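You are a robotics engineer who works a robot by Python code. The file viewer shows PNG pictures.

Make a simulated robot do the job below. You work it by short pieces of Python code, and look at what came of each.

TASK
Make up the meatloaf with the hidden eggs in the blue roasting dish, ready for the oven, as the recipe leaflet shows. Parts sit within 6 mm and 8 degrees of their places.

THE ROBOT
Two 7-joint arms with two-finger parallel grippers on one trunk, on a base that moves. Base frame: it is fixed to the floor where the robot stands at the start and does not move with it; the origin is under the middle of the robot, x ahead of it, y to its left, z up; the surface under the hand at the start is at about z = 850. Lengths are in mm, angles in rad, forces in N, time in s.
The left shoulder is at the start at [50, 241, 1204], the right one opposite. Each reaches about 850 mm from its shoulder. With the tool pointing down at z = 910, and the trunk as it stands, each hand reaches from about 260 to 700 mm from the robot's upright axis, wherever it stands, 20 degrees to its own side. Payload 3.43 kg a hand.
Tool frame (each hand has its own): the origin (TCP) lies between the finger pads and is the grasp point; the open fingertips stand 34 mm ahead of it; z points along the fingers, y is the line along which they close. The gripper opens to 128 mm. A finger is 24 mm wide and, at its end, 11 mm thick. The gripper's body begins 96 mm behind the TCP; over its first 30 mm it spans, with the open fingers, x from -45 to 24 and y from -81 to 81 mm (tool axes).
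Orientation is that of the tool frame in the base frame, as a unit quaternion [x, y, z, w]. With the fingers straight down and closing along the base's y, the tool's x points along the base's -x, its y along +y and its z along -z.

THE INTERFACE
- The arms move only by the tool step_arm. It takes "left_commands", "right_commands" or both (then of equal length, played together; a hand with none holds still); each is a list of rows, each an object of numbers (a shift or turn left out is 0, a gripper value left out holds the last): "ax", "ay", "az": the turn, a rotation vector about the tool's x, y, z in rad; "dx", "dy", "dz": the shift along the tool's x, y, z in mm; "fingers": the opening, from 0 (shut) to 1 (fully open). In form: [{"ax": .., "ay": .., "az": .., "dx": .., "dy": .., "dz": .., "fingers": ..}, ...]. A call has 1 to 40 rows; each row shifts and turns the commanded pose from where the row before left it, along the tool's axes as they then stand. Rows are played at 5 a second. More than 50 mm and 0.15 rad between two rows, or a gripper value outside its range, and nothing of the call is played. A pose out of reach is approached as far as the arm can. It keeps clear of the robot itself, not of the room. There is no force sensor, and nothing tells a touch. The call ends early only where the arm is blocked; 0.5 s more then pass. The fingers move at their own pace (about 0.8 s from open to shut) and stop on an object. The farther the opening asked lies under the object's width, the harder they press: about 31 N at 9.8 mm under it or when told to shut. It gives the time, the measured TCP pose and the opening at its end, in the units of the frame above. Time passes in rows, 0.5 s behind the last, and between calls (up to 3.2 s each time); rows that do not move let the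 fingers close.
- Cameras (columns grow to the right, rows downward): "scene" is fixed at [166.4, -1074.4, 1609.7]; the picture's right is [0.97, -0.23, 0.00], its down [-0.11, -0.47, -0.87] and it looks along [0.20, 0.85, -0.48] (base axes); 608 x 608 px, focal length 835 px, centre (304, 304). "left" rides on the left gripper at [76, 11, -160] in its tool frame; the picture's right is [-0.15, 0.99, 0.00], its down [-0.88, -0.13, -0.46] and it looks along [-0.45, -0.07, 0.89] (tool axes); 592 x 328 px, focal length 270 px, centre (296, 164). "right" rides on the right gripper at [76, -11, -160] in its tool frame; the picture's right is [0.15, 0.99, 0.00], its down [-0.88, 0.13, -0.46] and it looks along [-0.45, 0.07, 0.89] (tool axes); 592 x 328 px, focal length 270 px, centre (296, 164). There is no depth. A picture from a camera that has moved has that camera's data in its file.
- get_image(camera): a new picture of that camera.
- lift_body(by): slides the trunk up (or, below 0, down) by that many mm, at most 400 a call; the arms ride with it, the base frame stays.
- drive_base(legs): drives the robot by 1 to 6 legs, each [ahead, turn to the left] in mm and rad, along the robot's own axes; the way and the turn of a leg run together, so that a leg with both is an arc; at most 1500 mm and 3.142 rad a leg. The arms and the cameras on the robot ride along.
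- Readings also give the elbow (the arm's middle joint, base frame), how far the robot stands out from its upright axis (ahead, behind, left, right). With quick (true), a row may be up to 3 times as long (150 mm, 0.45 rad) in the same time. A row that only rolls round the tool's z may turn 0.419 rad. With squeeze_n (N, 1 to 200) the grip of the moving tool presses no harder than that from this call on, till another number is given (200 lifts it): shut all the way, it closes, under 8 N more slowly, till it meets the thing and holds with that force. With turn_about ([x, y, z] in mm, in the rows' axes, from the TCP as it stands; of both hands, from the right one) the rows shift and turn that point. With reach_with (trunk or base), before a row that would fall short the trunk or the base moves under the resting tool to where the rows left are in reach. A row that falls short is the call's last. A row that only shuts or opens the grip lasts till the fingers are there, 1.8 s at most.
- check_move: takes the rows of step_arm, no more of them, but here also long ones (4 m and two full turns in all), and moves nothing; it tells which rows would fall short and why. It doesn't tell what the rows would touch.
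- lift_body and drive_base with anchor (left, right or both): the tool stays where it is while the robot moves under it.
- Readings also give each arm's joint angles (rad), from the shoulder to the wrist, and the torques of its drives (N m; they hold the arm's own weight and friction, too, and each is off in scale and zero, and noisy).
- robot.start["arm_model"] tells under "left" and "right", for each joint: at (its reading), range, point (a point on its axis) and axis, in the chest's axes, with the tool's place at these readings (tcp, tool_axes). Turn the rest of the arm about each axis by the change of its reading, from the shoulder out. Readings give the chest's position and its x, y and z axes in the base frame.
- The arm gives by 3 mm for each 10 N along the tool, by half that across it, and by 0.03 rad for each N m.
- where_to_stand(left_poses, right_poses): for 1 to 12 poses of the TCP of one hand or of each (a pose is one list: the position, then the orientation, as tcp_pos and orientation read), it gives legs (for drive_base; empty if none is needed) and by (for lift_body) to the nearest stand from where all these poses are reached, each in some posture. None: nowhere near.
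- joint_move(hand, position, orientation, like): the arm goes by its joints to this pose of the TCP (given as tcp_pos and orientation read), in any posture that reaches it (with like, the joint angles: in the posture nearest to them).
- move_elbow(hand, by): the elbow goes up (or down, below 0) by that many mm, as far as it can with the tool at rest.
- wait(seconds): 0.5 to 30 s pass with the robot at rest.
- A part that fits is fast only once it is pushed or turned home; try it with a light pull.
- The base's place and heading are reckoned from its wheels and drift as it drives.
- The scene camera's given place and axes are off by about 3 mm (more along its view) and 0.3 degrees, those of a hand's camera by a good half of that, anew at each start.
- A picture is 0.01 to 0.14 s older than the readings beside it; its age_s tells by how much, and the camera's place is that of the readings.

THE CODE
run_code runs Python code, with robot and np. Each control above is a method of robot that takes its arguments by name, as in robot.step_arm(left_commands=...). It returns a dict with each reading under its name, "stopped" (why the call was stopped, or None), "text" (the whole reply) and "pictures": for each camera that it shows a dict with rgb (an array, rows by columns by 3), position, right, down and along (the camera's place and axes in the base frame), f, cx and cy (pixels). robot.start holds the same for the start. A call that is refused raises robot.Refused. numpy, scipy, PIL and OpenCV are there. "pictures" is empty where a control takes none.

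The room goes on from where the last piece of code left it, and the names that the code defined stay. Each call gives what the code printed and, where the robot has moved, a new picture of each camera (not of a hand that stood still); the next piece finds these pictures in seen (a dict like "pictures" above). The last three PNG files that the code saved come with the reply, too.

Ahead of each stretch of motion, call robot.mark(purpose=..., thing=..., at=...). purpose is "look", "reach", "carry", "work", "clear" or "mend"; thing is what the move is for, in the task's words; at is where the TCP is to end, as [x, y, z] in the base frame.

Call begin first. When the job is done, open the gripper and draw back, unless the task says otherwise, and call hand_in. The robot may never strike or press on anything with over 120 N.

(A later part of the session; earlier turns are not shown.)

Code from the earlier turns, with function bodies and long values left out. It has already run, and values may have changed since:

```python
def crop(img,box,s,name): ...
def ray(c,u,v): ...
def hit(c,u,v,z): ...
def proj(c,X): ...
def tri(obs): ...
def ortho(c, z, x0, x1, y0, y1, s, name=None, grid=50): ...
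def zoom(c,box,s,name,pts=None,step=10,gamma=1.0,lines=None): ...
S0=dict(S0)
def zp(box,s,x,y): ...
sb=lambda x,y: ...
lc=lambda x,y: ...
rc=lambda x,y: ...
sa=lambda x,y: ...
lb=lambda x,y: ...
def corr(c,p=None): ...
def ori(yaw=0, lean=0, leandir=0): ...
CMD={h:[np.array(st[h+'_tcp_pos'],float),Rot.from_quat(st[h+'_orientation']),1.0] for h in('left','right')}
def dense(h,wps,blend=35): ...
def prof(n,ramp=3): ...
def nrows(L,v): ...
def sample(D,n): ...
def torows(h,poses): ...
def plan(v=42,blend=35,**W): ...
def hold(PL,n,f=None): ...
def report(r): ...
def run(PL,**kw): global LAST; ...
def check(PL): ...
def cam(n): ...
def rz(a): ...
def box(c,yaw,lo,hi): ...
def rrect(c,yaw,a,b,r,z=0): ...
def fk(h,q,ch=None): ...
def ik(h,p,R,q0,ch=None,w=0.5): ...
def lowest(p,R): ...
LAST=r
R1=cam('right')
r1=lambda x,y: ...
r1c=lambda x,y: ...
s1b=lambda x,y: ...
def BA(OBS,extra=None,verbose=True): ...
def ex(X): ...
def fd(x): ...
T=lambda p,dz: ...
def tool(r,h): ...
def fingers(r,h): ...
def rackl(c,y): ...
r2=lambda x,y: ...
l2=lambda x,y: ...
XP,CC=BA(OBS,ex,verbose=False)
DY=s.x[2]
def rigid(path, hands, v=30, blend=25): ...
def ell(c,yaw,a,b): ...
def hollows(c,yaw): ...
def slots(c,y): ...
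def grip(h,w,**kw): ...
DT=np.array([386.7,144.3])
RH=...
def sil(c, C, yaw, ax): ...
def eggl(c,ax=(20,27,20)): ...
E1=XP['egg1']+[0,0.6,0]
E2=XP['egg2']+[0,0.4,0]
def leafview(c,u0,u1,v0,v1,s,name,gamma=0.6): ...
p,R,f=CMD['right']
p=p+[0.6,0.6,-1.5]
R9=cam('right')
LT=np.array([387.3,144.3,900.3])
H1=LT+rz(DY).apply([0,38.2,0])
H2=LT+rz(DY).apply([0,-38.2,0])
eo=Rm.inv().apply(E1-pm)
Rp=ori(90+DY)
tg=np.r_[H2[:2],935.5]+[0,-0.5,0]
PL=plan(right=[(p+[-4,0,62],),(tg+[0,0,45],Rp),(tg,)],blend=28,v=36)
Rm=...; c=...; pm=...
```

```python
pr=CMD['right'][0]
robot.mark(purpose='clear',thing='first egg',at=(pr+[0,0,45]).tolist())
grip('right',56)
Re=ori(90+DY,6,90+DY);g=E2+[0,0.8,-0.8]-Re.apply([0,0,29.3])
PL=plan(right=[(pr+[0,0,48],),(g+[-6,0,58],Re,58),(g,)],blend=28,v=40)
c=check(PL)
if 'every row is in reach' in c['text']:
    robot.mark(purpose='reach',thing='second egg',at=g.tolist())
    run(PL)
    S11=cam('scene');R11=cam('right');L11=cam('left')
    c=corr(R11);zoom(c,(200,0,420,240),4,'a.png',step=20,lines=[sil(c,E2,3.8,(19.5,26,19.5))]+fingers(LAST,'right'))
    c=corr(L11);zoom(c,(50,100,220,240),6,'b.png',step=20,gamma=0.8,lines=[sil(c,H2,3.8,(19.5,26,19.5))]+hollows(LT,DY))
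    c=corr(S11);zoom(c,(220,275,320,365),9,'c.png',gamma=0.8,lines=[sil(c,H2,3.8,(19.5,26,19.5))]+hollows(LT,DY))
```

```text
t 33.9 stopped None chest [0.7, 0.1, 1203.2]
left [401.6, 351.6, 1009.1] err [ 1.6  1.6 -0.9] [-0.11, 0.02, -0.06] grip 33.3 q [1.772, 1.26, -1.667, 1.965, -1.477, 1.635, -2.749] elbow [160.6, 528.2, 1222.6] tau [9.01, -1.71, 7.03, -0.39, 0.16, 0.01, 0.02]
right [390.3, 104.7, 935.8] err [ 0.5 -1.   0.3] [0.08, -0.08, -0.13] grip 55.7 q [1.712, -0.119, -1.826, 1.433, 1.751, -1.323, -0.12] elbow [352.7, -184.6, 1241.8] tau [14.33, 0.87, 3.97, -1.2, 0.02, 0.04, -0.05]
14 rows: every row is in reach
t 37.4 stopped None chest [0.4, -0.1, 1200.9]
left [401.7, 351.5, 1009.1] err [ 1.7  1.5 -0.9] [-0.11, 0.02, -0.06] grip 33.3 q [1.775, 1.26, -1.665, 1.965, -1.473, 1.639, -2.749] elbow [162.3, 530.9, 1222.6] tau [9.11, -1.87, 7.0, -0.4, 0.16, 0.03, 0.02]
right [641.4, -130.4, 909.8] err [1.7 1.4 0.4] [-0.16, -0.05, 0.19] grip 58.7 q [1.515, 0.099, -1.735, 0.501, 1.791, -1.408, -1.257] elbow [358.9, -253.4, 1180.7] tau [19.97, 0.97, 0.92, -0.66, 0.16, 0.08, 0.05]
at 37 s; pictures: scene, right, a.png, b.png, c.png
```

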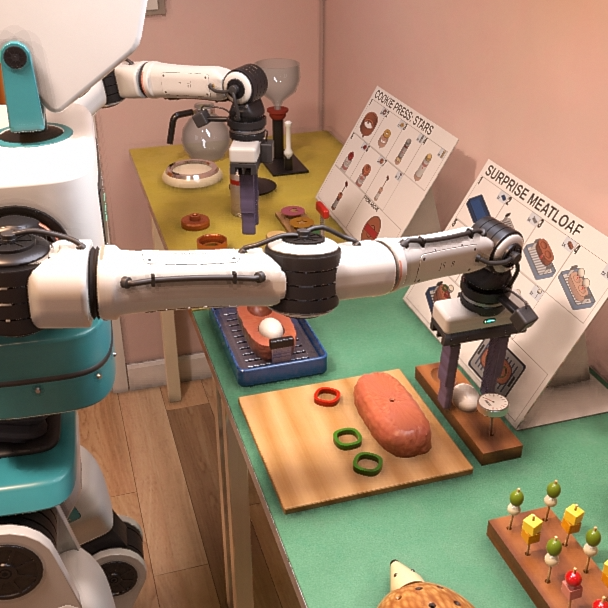

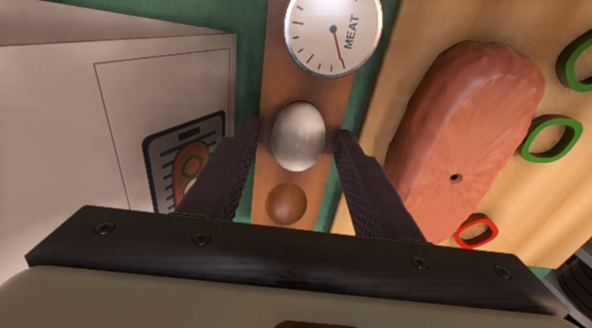

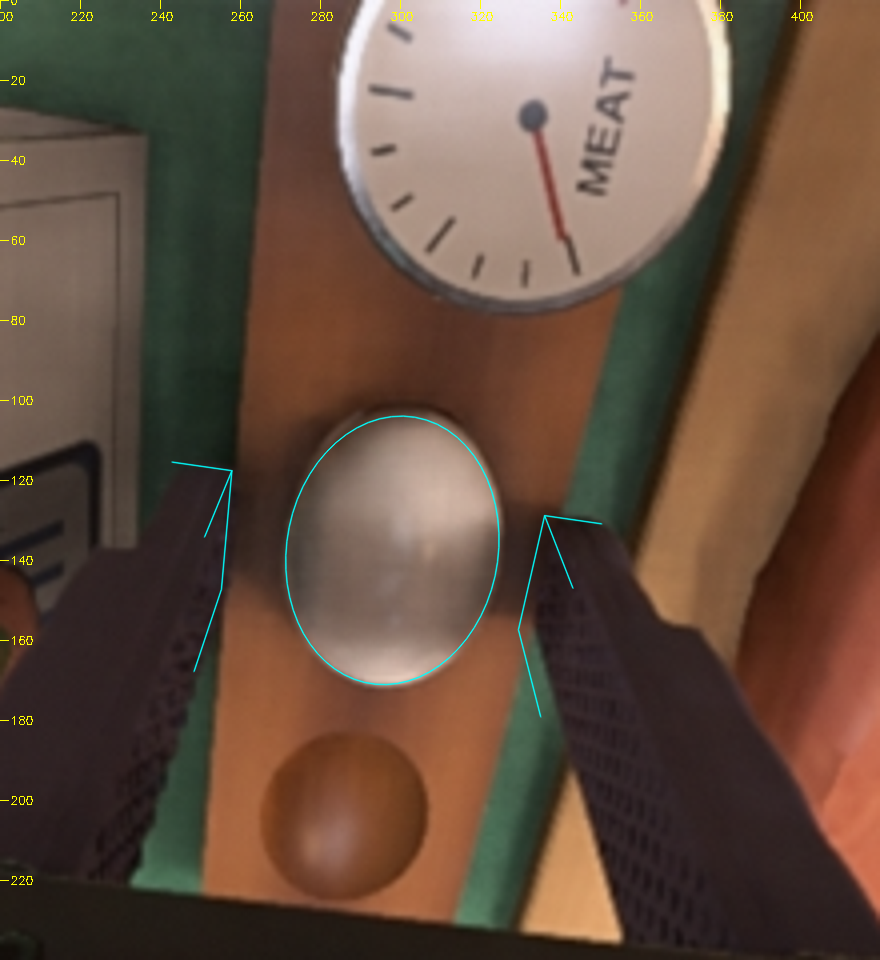

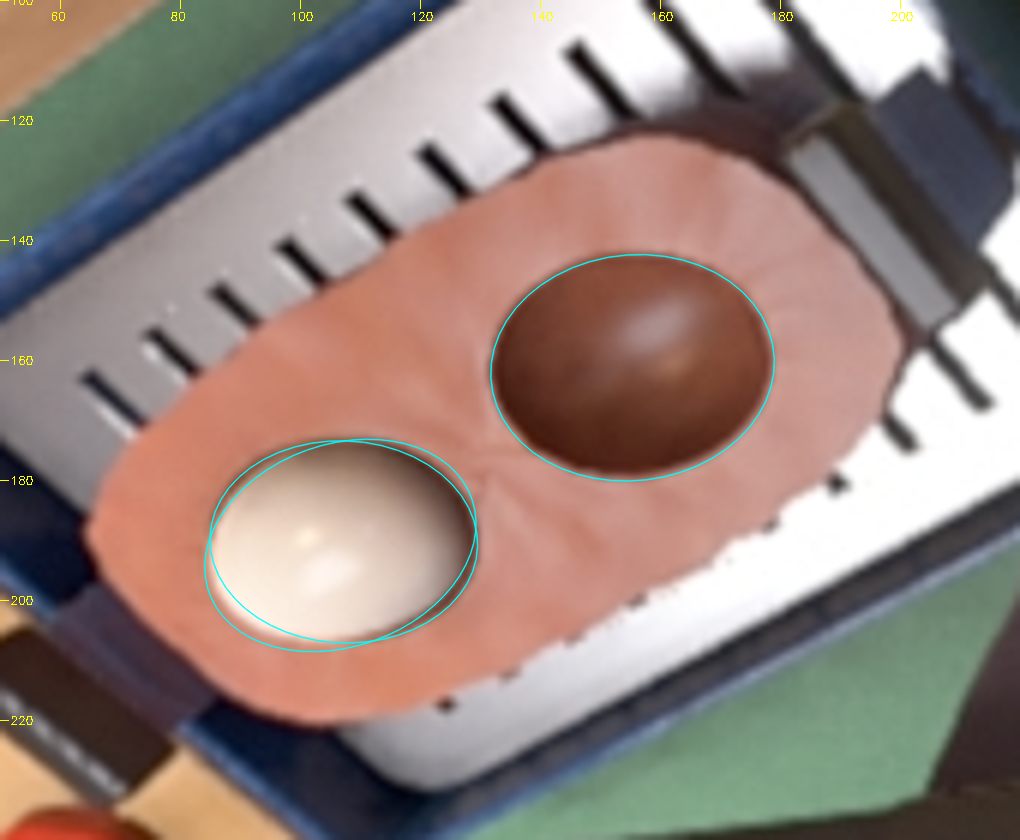

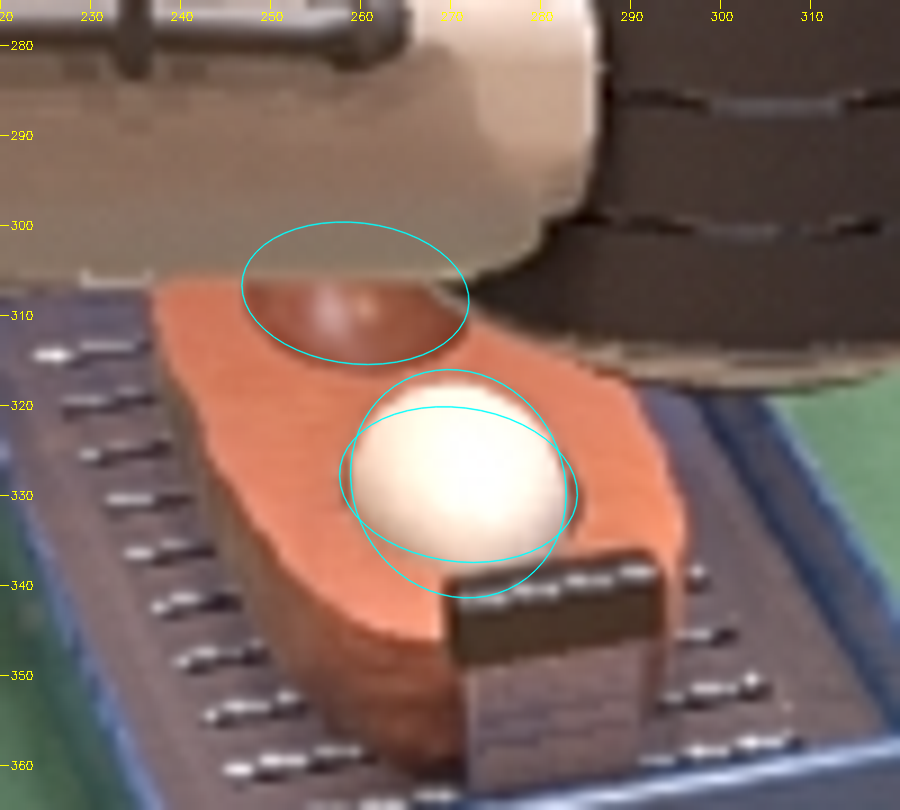

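```python
p,R,f=CMD['right'];p=p+[-1.2,-0.5,-0.3]
run({'right':[(p,R,f),(p,R,0.)]},squeeze_n=6)
assert 33<LAST['right_grip_width']<43
pm,Rm=tool(LAST,'right');eo=Rm.inv().apply(E2-pm);print('egg in tool',eo)
tg=H1-Re.apply([0,0,28.8]);tg[2]=935.8
PL=plan(right=[(p+[-4,0,66],),(tg+[0,0,48],),(tg,)],blend=28,v=38)
c=check(PL)
if 'every row is in reach' in c['text']:
    robot.mark(purpose='carry',thing='second egg',at=tg.tolist())
    run(PL)
    R12=cam('right');L12=cam('left');S12=cam('scene')
    pm,Rm=tool(LAST,'right');Eh=pm+Rm.apply(eo)
    c=corr(R12);zoom(c,(200,0,420,240),4,'a.png',step=20,lines=[sil(c,Eh,3.8,(19.5,26,19.5))]+hollows(LT,DY)+fingers(LAST,'right'))
    c=corr(L12);zoom(c,(50,100,220,240),6,'b.png',step=20,gamma=0.8,lines=[sil(c,Eh,3.8,(19.5,26,19.5))]+hollows(LT,DY))
```

```text
t 40.4 stopped None chest [0.4, -0.1, 1200.9]
left [401.6, 351.6, 1009.1] err [ 1.6  1.6 -0.9] [-0.11, 0.02, -0.06] grip 33.3 q [1.775, 1.26, -1.665, 1.965, -1.473, 1.639, -2.749] elbow [162.3, 530.9, 1222.6] tau [9.16, -1.92, 7.02, -0.42, 0.19, 0.04, 0.02]
right [638.3, -132.2, 908.7] err [-0.2  0.1 -0.4] [-0.24, -0.13, 0.19] grip 38.0 q [1.515, 0.115, -1.735, 0.531, 1.787, -1.403, -1.241] elbow [362.2, -261.2, 1181.4] tau [19.43, 0.24, 1.49, -0.91, 0.13, 0.11, -0.01]
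egg in tool [ 0.3 -1.3 27.8]
16 rows: every row is in reach
t 44.1 stopped None chest [-0.6, -0.1, 1203.6]
left [401.6, 351.7, 1009.2] err [ 1.6  1.7 -0.8] [-0.11, 0.02, -0.06] grip 33.3 q [1.772, 1.26, -1.667, 1.965, -1.477, 1.634, -2.749] elbow [160.8, 531.1, 1224.9] tau [9.15, -2.04, 7.06, -0.58, 0.15, -0.02, 0.01]
right [385.6, 181.0, 936.7] err [0.6 1.6 0.9] [-0.16, -0.05, 0.19] grip 38.0 q [1.681, -0.286, -1.808, 1.225, 1.78, -1.257, -0.164] elbow [342.5, -133.1, 1230.5] tau [14.43, 1.28, 4.2, -1.58, 0.01, 0.12, 0.01]
at 44 s; pictures: scene, right, a.png, b.png
```

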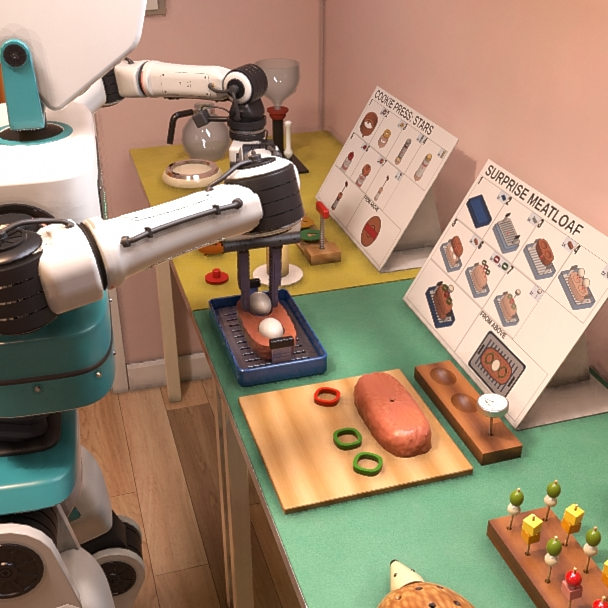

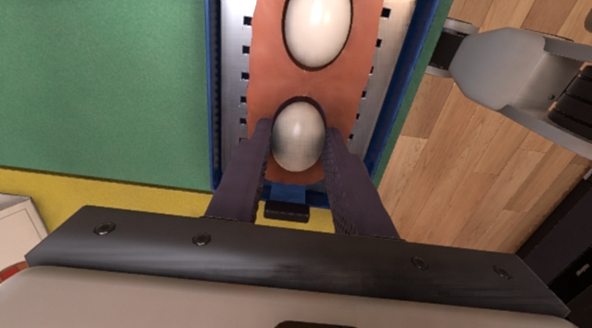

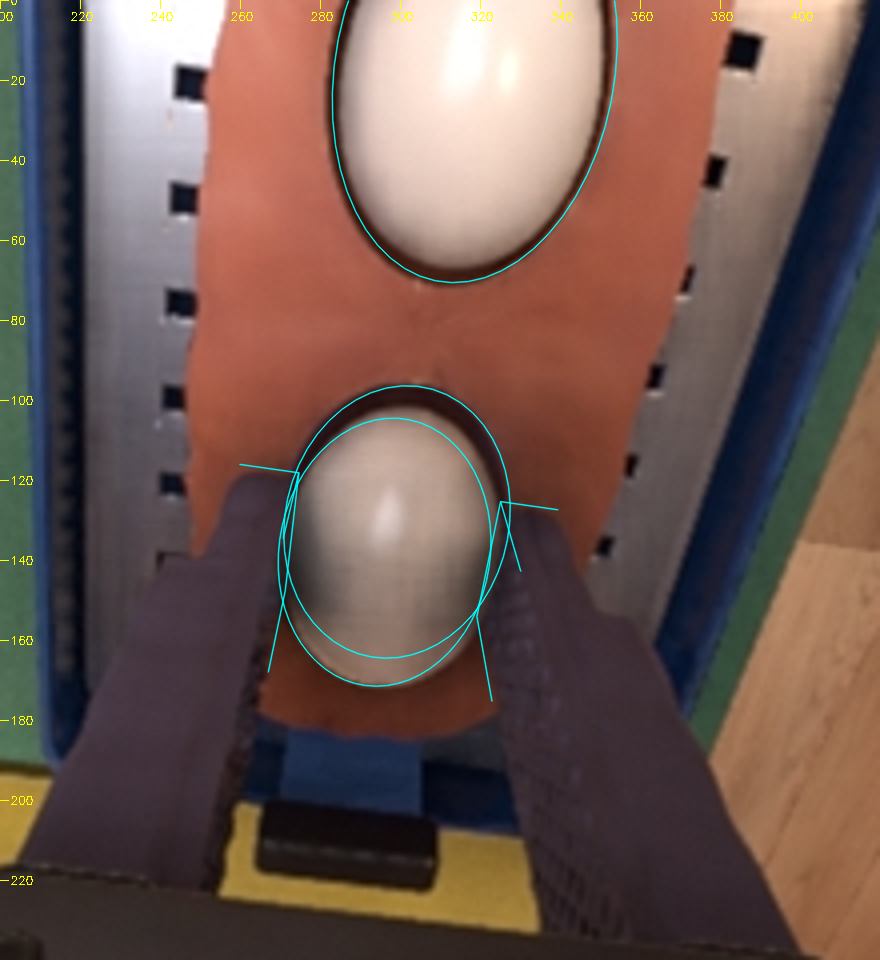

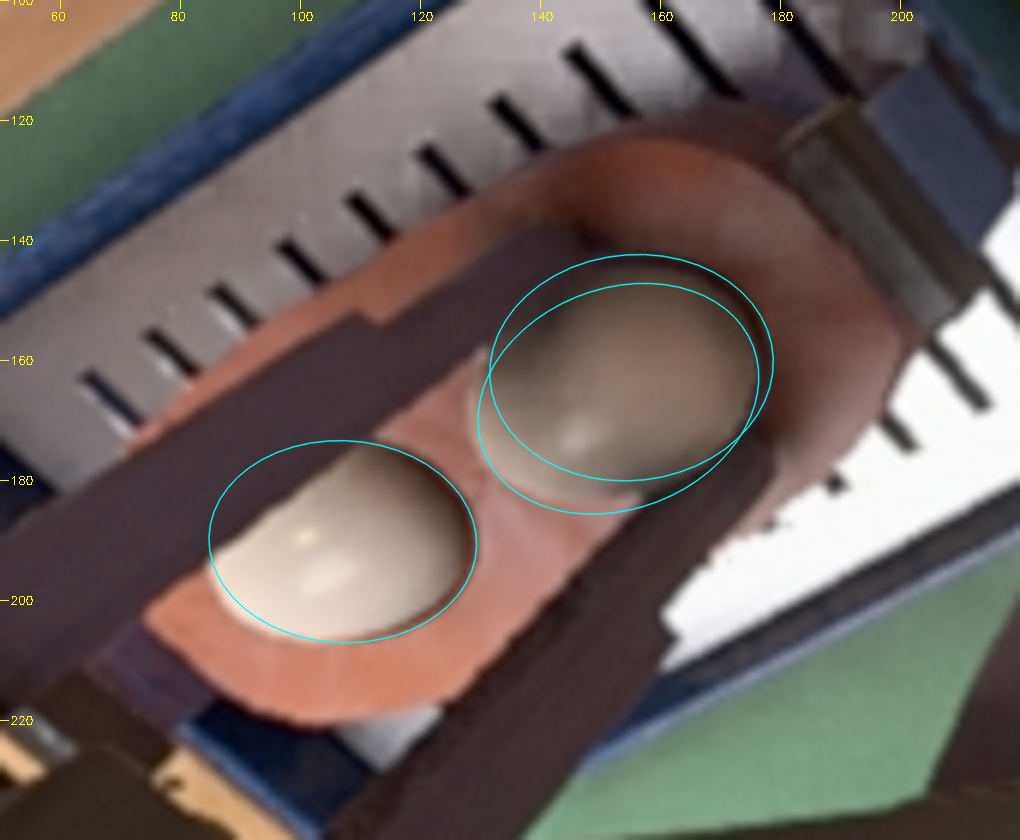

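```python
pr=CMD['right'][0]
robot.mark(purpose='clear',thing='second egg',at=(pr+[0,0,45]).tolist())
grip('right',56)
def sup(c,yaw,a,b,n=3.0):
    t=np.linspace(0,2*np.pi,120);return rz(yaw).apply(np.c_[a*np.sign(np.cos(t))*abs(np.cos(t))**(2/n),b*np.sign(np.sin(t))*abs(np.sin(t))**(2/n),0*t])+c
UB=XP['hole'].copy();UY=3.8
def upl(c,y): return [sup(c+[0,0,-37.5],y,40,88),sup(c+[0,0,-17],y,39,86),sup(c,y,28,74),ell(c,0,3,3)]
zoom(corr(R1),(225,100,385,200),8,'a.png',step=20,lines=upl(UB,UY))
zoom(corr(R11),(370,25,570,260),5,'b.png',step=20,gamma=.8,lines=upl(UB,UY))
zoom(corr(S0),(340,360,445,470),9,'c.png',lines=upl(UB,UY));
```

```text
t 44.8 stopped None chest [-0.6, -0.2, 1203.6]
left [401.7, 351.6, 1009.1] err [ 1.7  1.6 -0.9] [-0.11, 0.02, -0.06] grip 33.3 q [1.772, 1.26, -1.667, 1.965, -1.477, 1.634, -2.749] elbow [160.8, 531.1, 1224.9] tau [8.96, -2.19, 6.99, -0.35, 0.14, 0.02, 0.0]
right [385.5, 181.0, 936.8] err [0.5 1.6 1. ] [-0.16, -0.05, 0.19] grip 56.2 q [1.681, -0.286, -1.806, 1.225, 1.78, -1.257, -0.164] elbow [342.5, -133.1, 1230.5] tau [14.17, 1.81, 3.78, -1.43, 0.03, 0.17, 0.01]
at 45 s; pictures: scene, right, a.png, b.png, c.png
```

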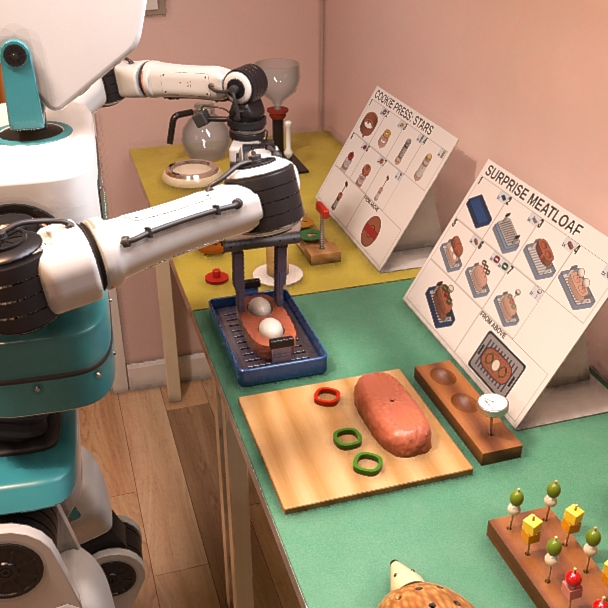

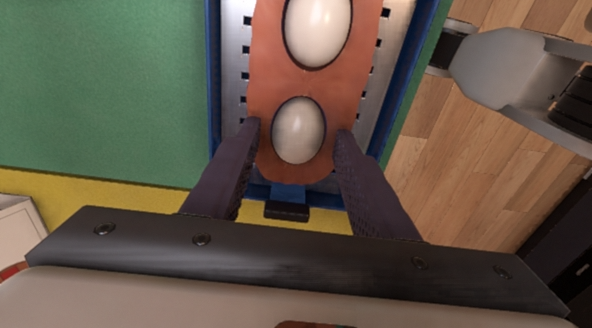

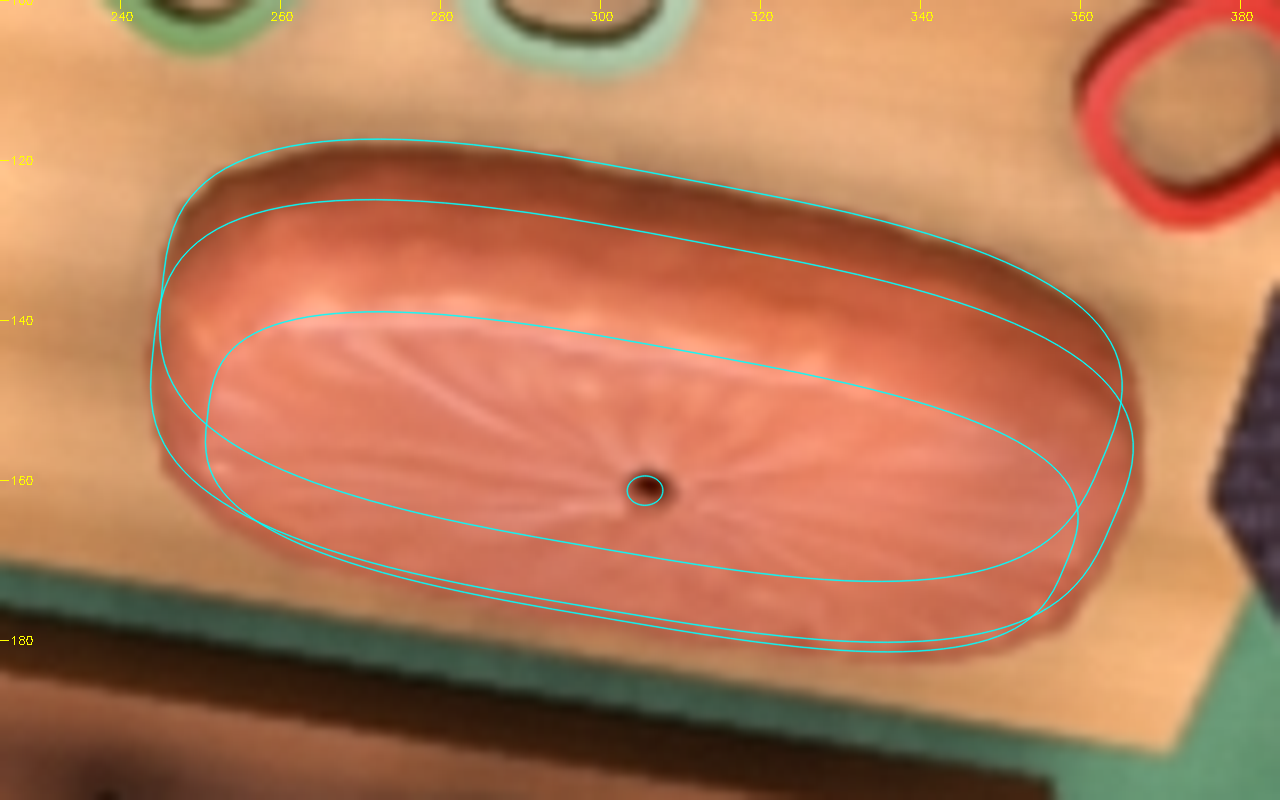

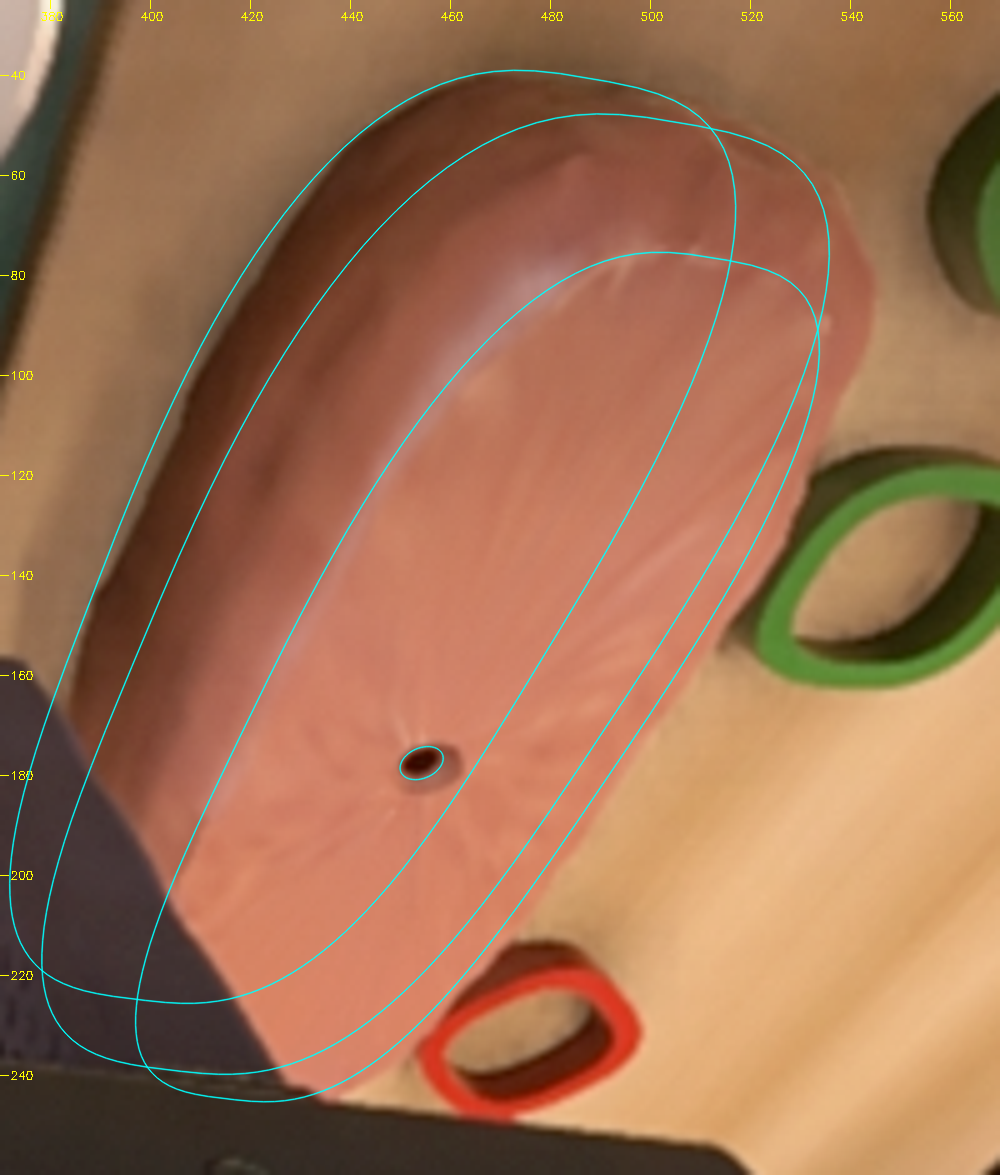

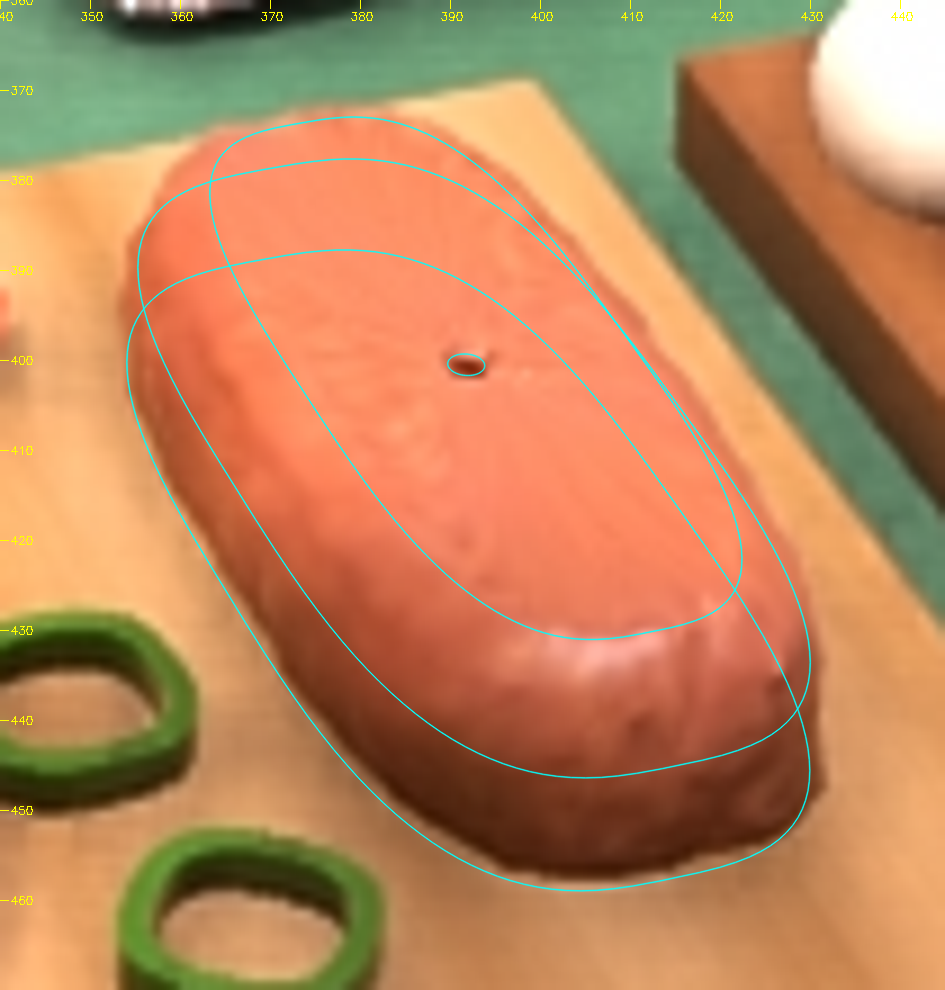

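```python
UB=np.array([521.8,-131.3,898.5])
Ru=ori(90+UY);g=np.r_[UB[:2],903.5]
PL=plan(right=[(pr+[0,0,50],),(g+[0,0,68],Ru,99),(g,)],blend=28,v=40)
c=check(PL)
if 'every row is in reach' in c['text']:
    robot.mark(purpose='reach',thing='upper half of the meatloaf',at=g.tolist())
    run(PL)
    S13=cam('scene');R13=cam('right');L13=cam('left')
    def upl(c,y): return [sup(c+[0,0,-22],y,40,87),sup(c,y,28,74),ell(c,0,4,4)]
    c=corr(R13);zoom(c,(190,0,420,240),4,'a.png',step=20,lines=upl(UB,UY)+fingers(LAST,'right'))
    c=corr(L13);zoom(c,(50,100,220,240),6,'b.png',step=20,gamma=0.8,lines=[sil(c,Hh-[0,0,2],3.8,(19.5,26,19.5)) for Hh in(H1,H2)])
```

```text
14 rows: every row is in reach
t 48.1 stopped None chest [0.3, 0.2, 1203.2]
left [401.6, 351.6, 1009.4] err [ 1.6  1.6 -0.6] [-0.11, 0.02, -0.06] grip 33.3 q [1.773, 1.26, -1.665, 1.965, -1.475, 1.639, -2.749] elbow [161.4, 531.8, 1223.4] tau [8.78, -2.35, 6.98, -0.43, 0.14, -0.05, 0.02]
right [522.6, -131.0, 903.5] err [0.8 0.3 0. ] [-0.01, 0.16, 0.01] grip 99.0 q [1.662, 0.433, -1.915, 1.417, 1.705, -1.283, -0.686] elbow [338.4, -351.8, 1220.8] tau [16.15, 0.99, 3.85, -1.39, -0.03, 0.15, -0.02]
at 48 s; pictures: scene, right, a.png, b.png
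```

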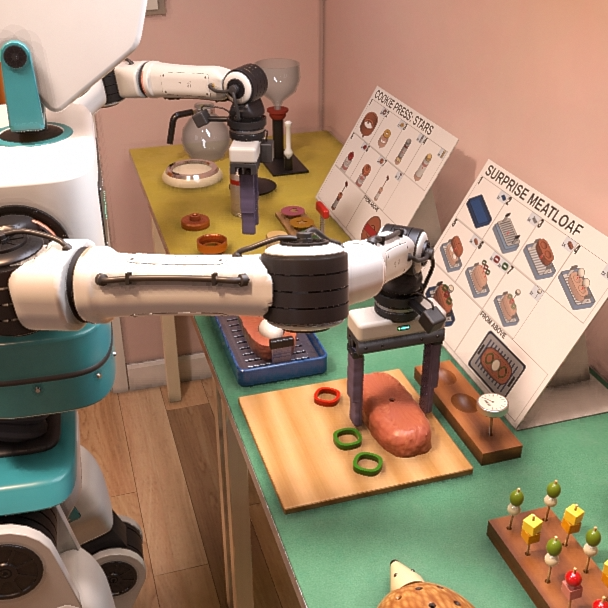

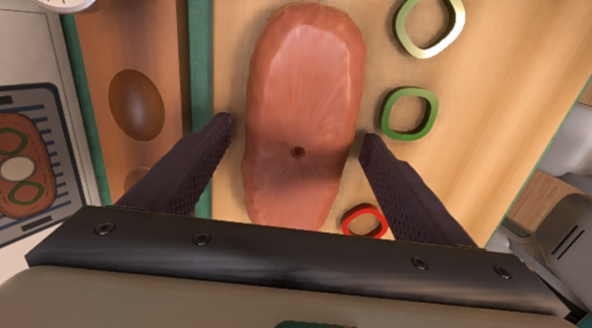

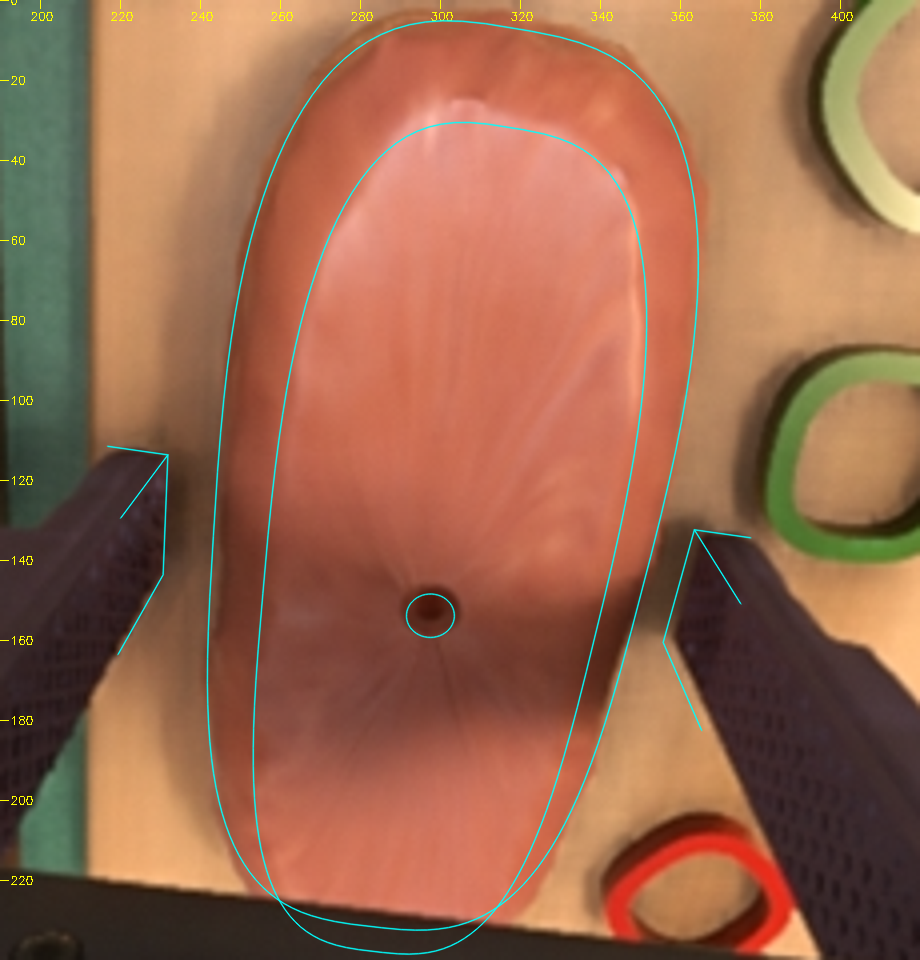

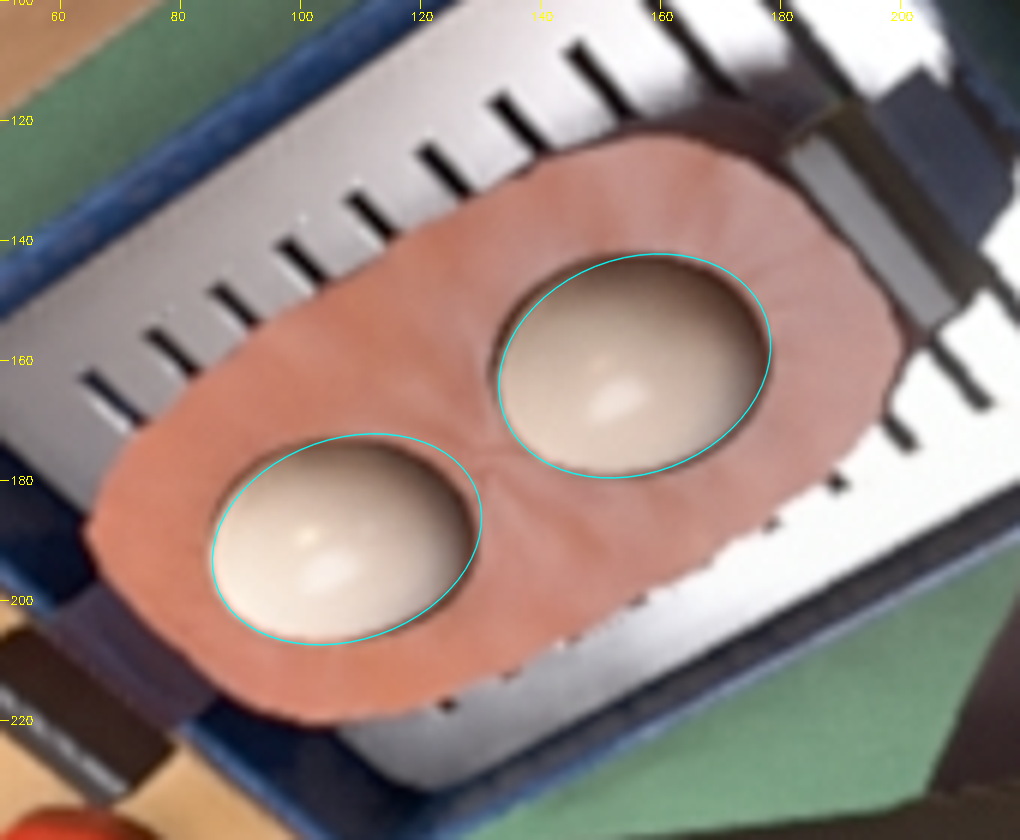

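```python
grip('right',0,squeeze_n=20)
assert 72<LAST['right_grip_width']<88
R14=cam('right')
dy=DY-UY;UT=np.r_[LT[:2],UB[2]+41.6]
PL=rigid([(UB,0),(UB+[0,0,88],0),(np.r_[UT[:2],UB[2]+88],dy),(UT+[0,0,14],dy)],('right',),v=36,blend=22)
c=check(PL)
if 'every row is in reach' in c['text']:
    robot.mark(purpose='carry',thing='upper half of the meatloaf',at=(PL['right'][-1][0]-[0,0,14]).tolist())
    run(PL)
    S15=cam('scene');R15=cam('right');L15=cam('left')
    UH=UT+[0,0,14]
    Ls=upl(UH,DY)+[sup(LT,DY,40.5,88),rrect(np.r_[DT,884],DY,72.9,123.1,12)]+slots(RH+[0.6,0,0],DY)
    zoom(corr(R15),(190,0,420,240),4,'a.png',step=20,gamma=0.8,lines=Ls)
    zoom(corr(L15),(30,80,240,260),5,'b.png',step=20,gamma=0.7,lines=Ls[:4])
    zoom(corr(S15),(215,255,320,375),8,'c.png',gamma=0.8,lines=Ls[:4])
```

```text
t 49.4 stopped None chest [0.4, 0.3, 1203.2]
left [401.6, 351.6, 1009.1] err [ 1.6  1.6 -0.9] [-0.11, 0.02, -0.06] grip 33.3 q [1.773, 1.26, -1.665, 1.965, -1.475, 1.637, -2.749] elbow [161.4, 531.8, 1223.4] tau [9.15, -1.76, 7.05, -0.42, 0.17, 0.03, 0.02]
right [522.8, -131.2, 903.4] err [ 1.   0.1 -0.1] [0.08, 0.08, -0.07] grip 78.9 q [1.662, 0.433, -1.915, 1.417, 1.705, -1.283, -0.686] elbow [338.4, -351.8, 1220.8] tau [16.28, 0.79, 4.07, -1.26, 0.12, 0.01, -0.1]
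14 rows: every row is in reach
t 52.6 stopped None chest [0.6, 0.4, 1203.0]
left [401.9, 351.7, 1009.1] err [ 1.9  1.7 -0.9] [-0.11, 0.02, -0.06] grip 33.3 q [1.775, 1.26, -1.665, 1.965, -1.475, 1.639, -2.749] elbow [161.4, 531.8, 1223.4] tau [8.9, -1.77, 7.02, -0.37, 0.15, -0.03, 0.01]
right [387.1, 144.1, 958.2] err [-0.2 -0.2 -0.9] [-0.01, 0.16, 0.03] grip 78.8 q [1.747, -0.243, -1.794, 1.288, 1.815, -1.368, -0.15] elbow [343.0, -149.9, 1248.3] tau [15.41, 2.3, 4.85, -2.12, 0.02, 0.03, -0.01]
at 53 s; pictures: scene, right, a.png, b.png, c.png
```

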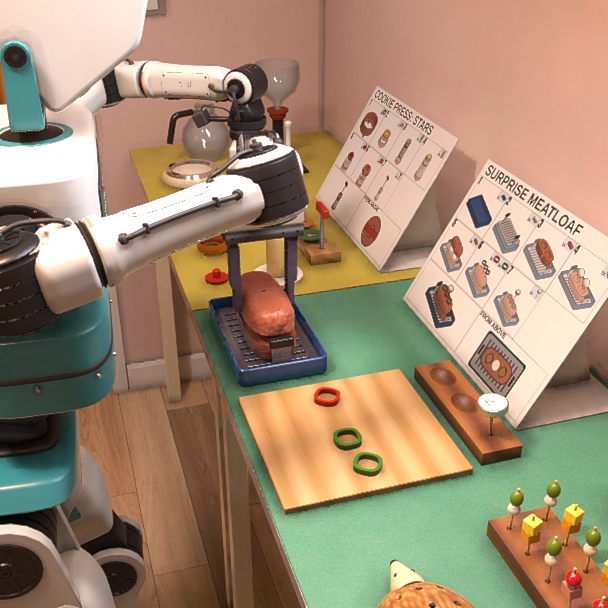

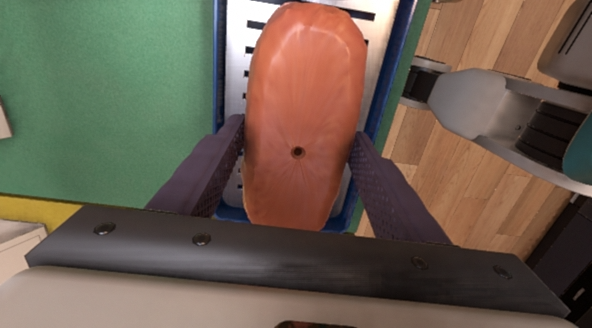

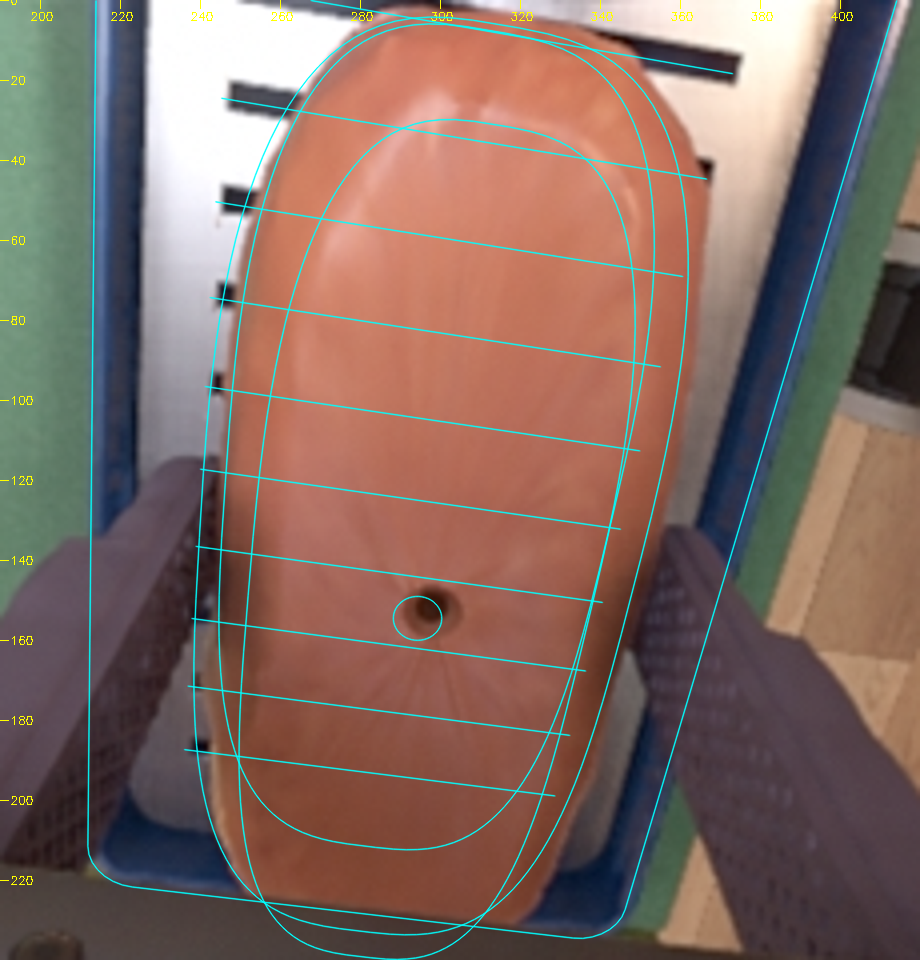

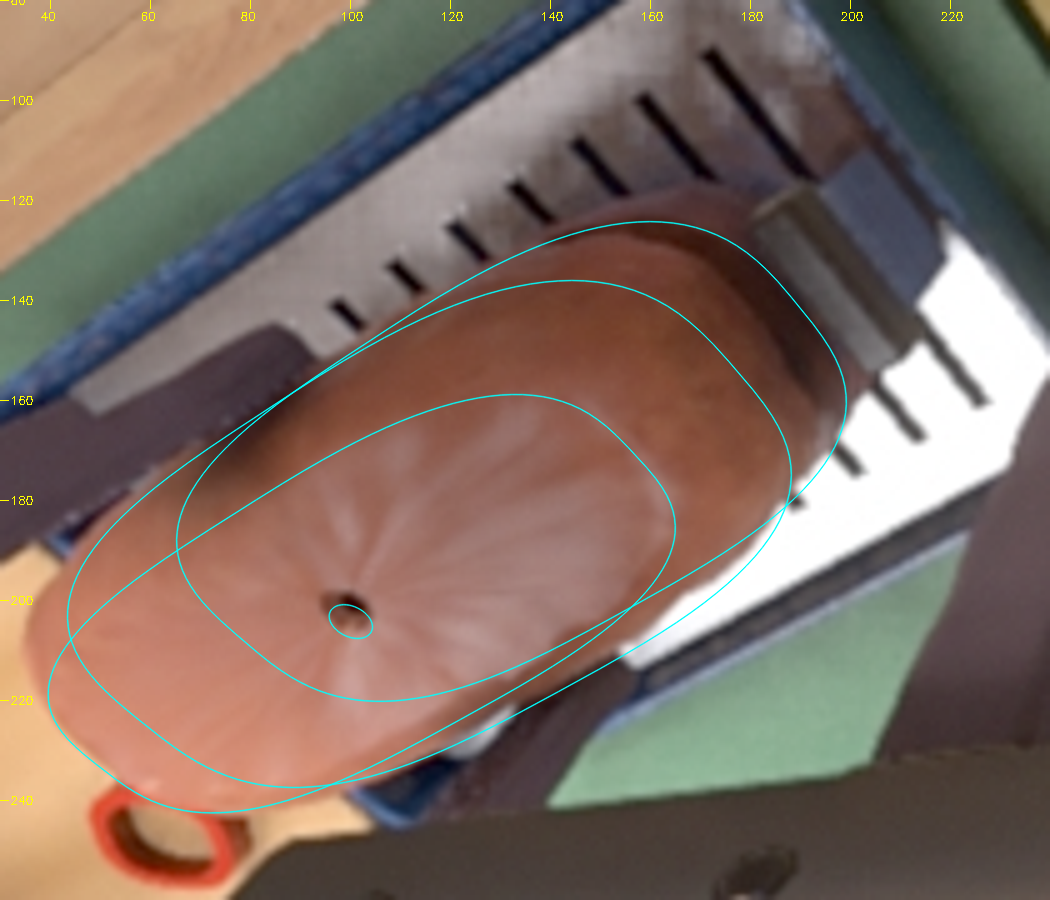

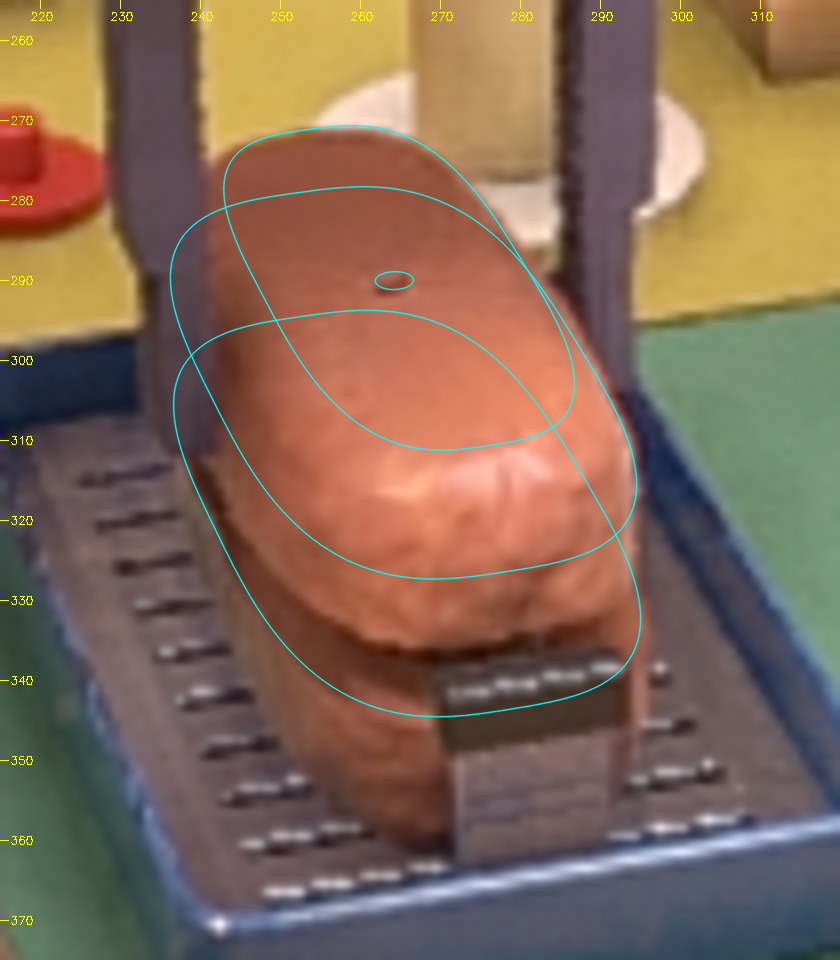

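```python
PL=rigid([(UH,0),(UH+[0.9,0,-5],0),(UH+[0.9,0,-14.6],0)],('right',),v=6)
robot.mark(purpose='carry',thing='upper half of the meatloaf',at=PL['right'][-1][0].tolist())
run(PL)
S16=cam('scene');R16=cam('right');L16=cam('left')
Ls=upl(UT,DY)+[sup(LT,DY,40.5,88)]
zoom(corr(L16),(30,80,240,260),5,'a.png',step=20,gamma=0.7)
zoom(corr(S16),(215,255,320,375),8,'b.png',gamma=0.8)
ortho(corr(R1),868,410,490,-260,-25,6,'c.png',grid=10);
```

```text
t 54.0 stopped None chest [0.6, 0.4, 1203.0]
left [401.8, 351.6, 1009.0] err [ 1.8  1.6 -1. ] [-0.11, 0.02, -0.06] grip 33.3 q [1.773, 1.26, -1.665, 1.965, -1.475, 1.639, -2.749] elbow [161.4, 531.8, 1223.4] tau [9.16, -1.81, 7.1, -0.43, 0.17, 0.01, 0.03]
right [387.5, 144.9, 943.7] err [-0.7  0.6 -0.8] [-0.01, 0.16, 0.11] grip 78.8 q [1.719, -0.248, -1.813, 1.279, 1.794, -1.349, -0.152] elbow [344.7, -147.0, 1242.9] tau [15.17, 2.42, 4.71, -1.43, 0.01, 0.07, 0.04]
at 54 s; pictures: scene, right, a.png, b.png, c.png
```

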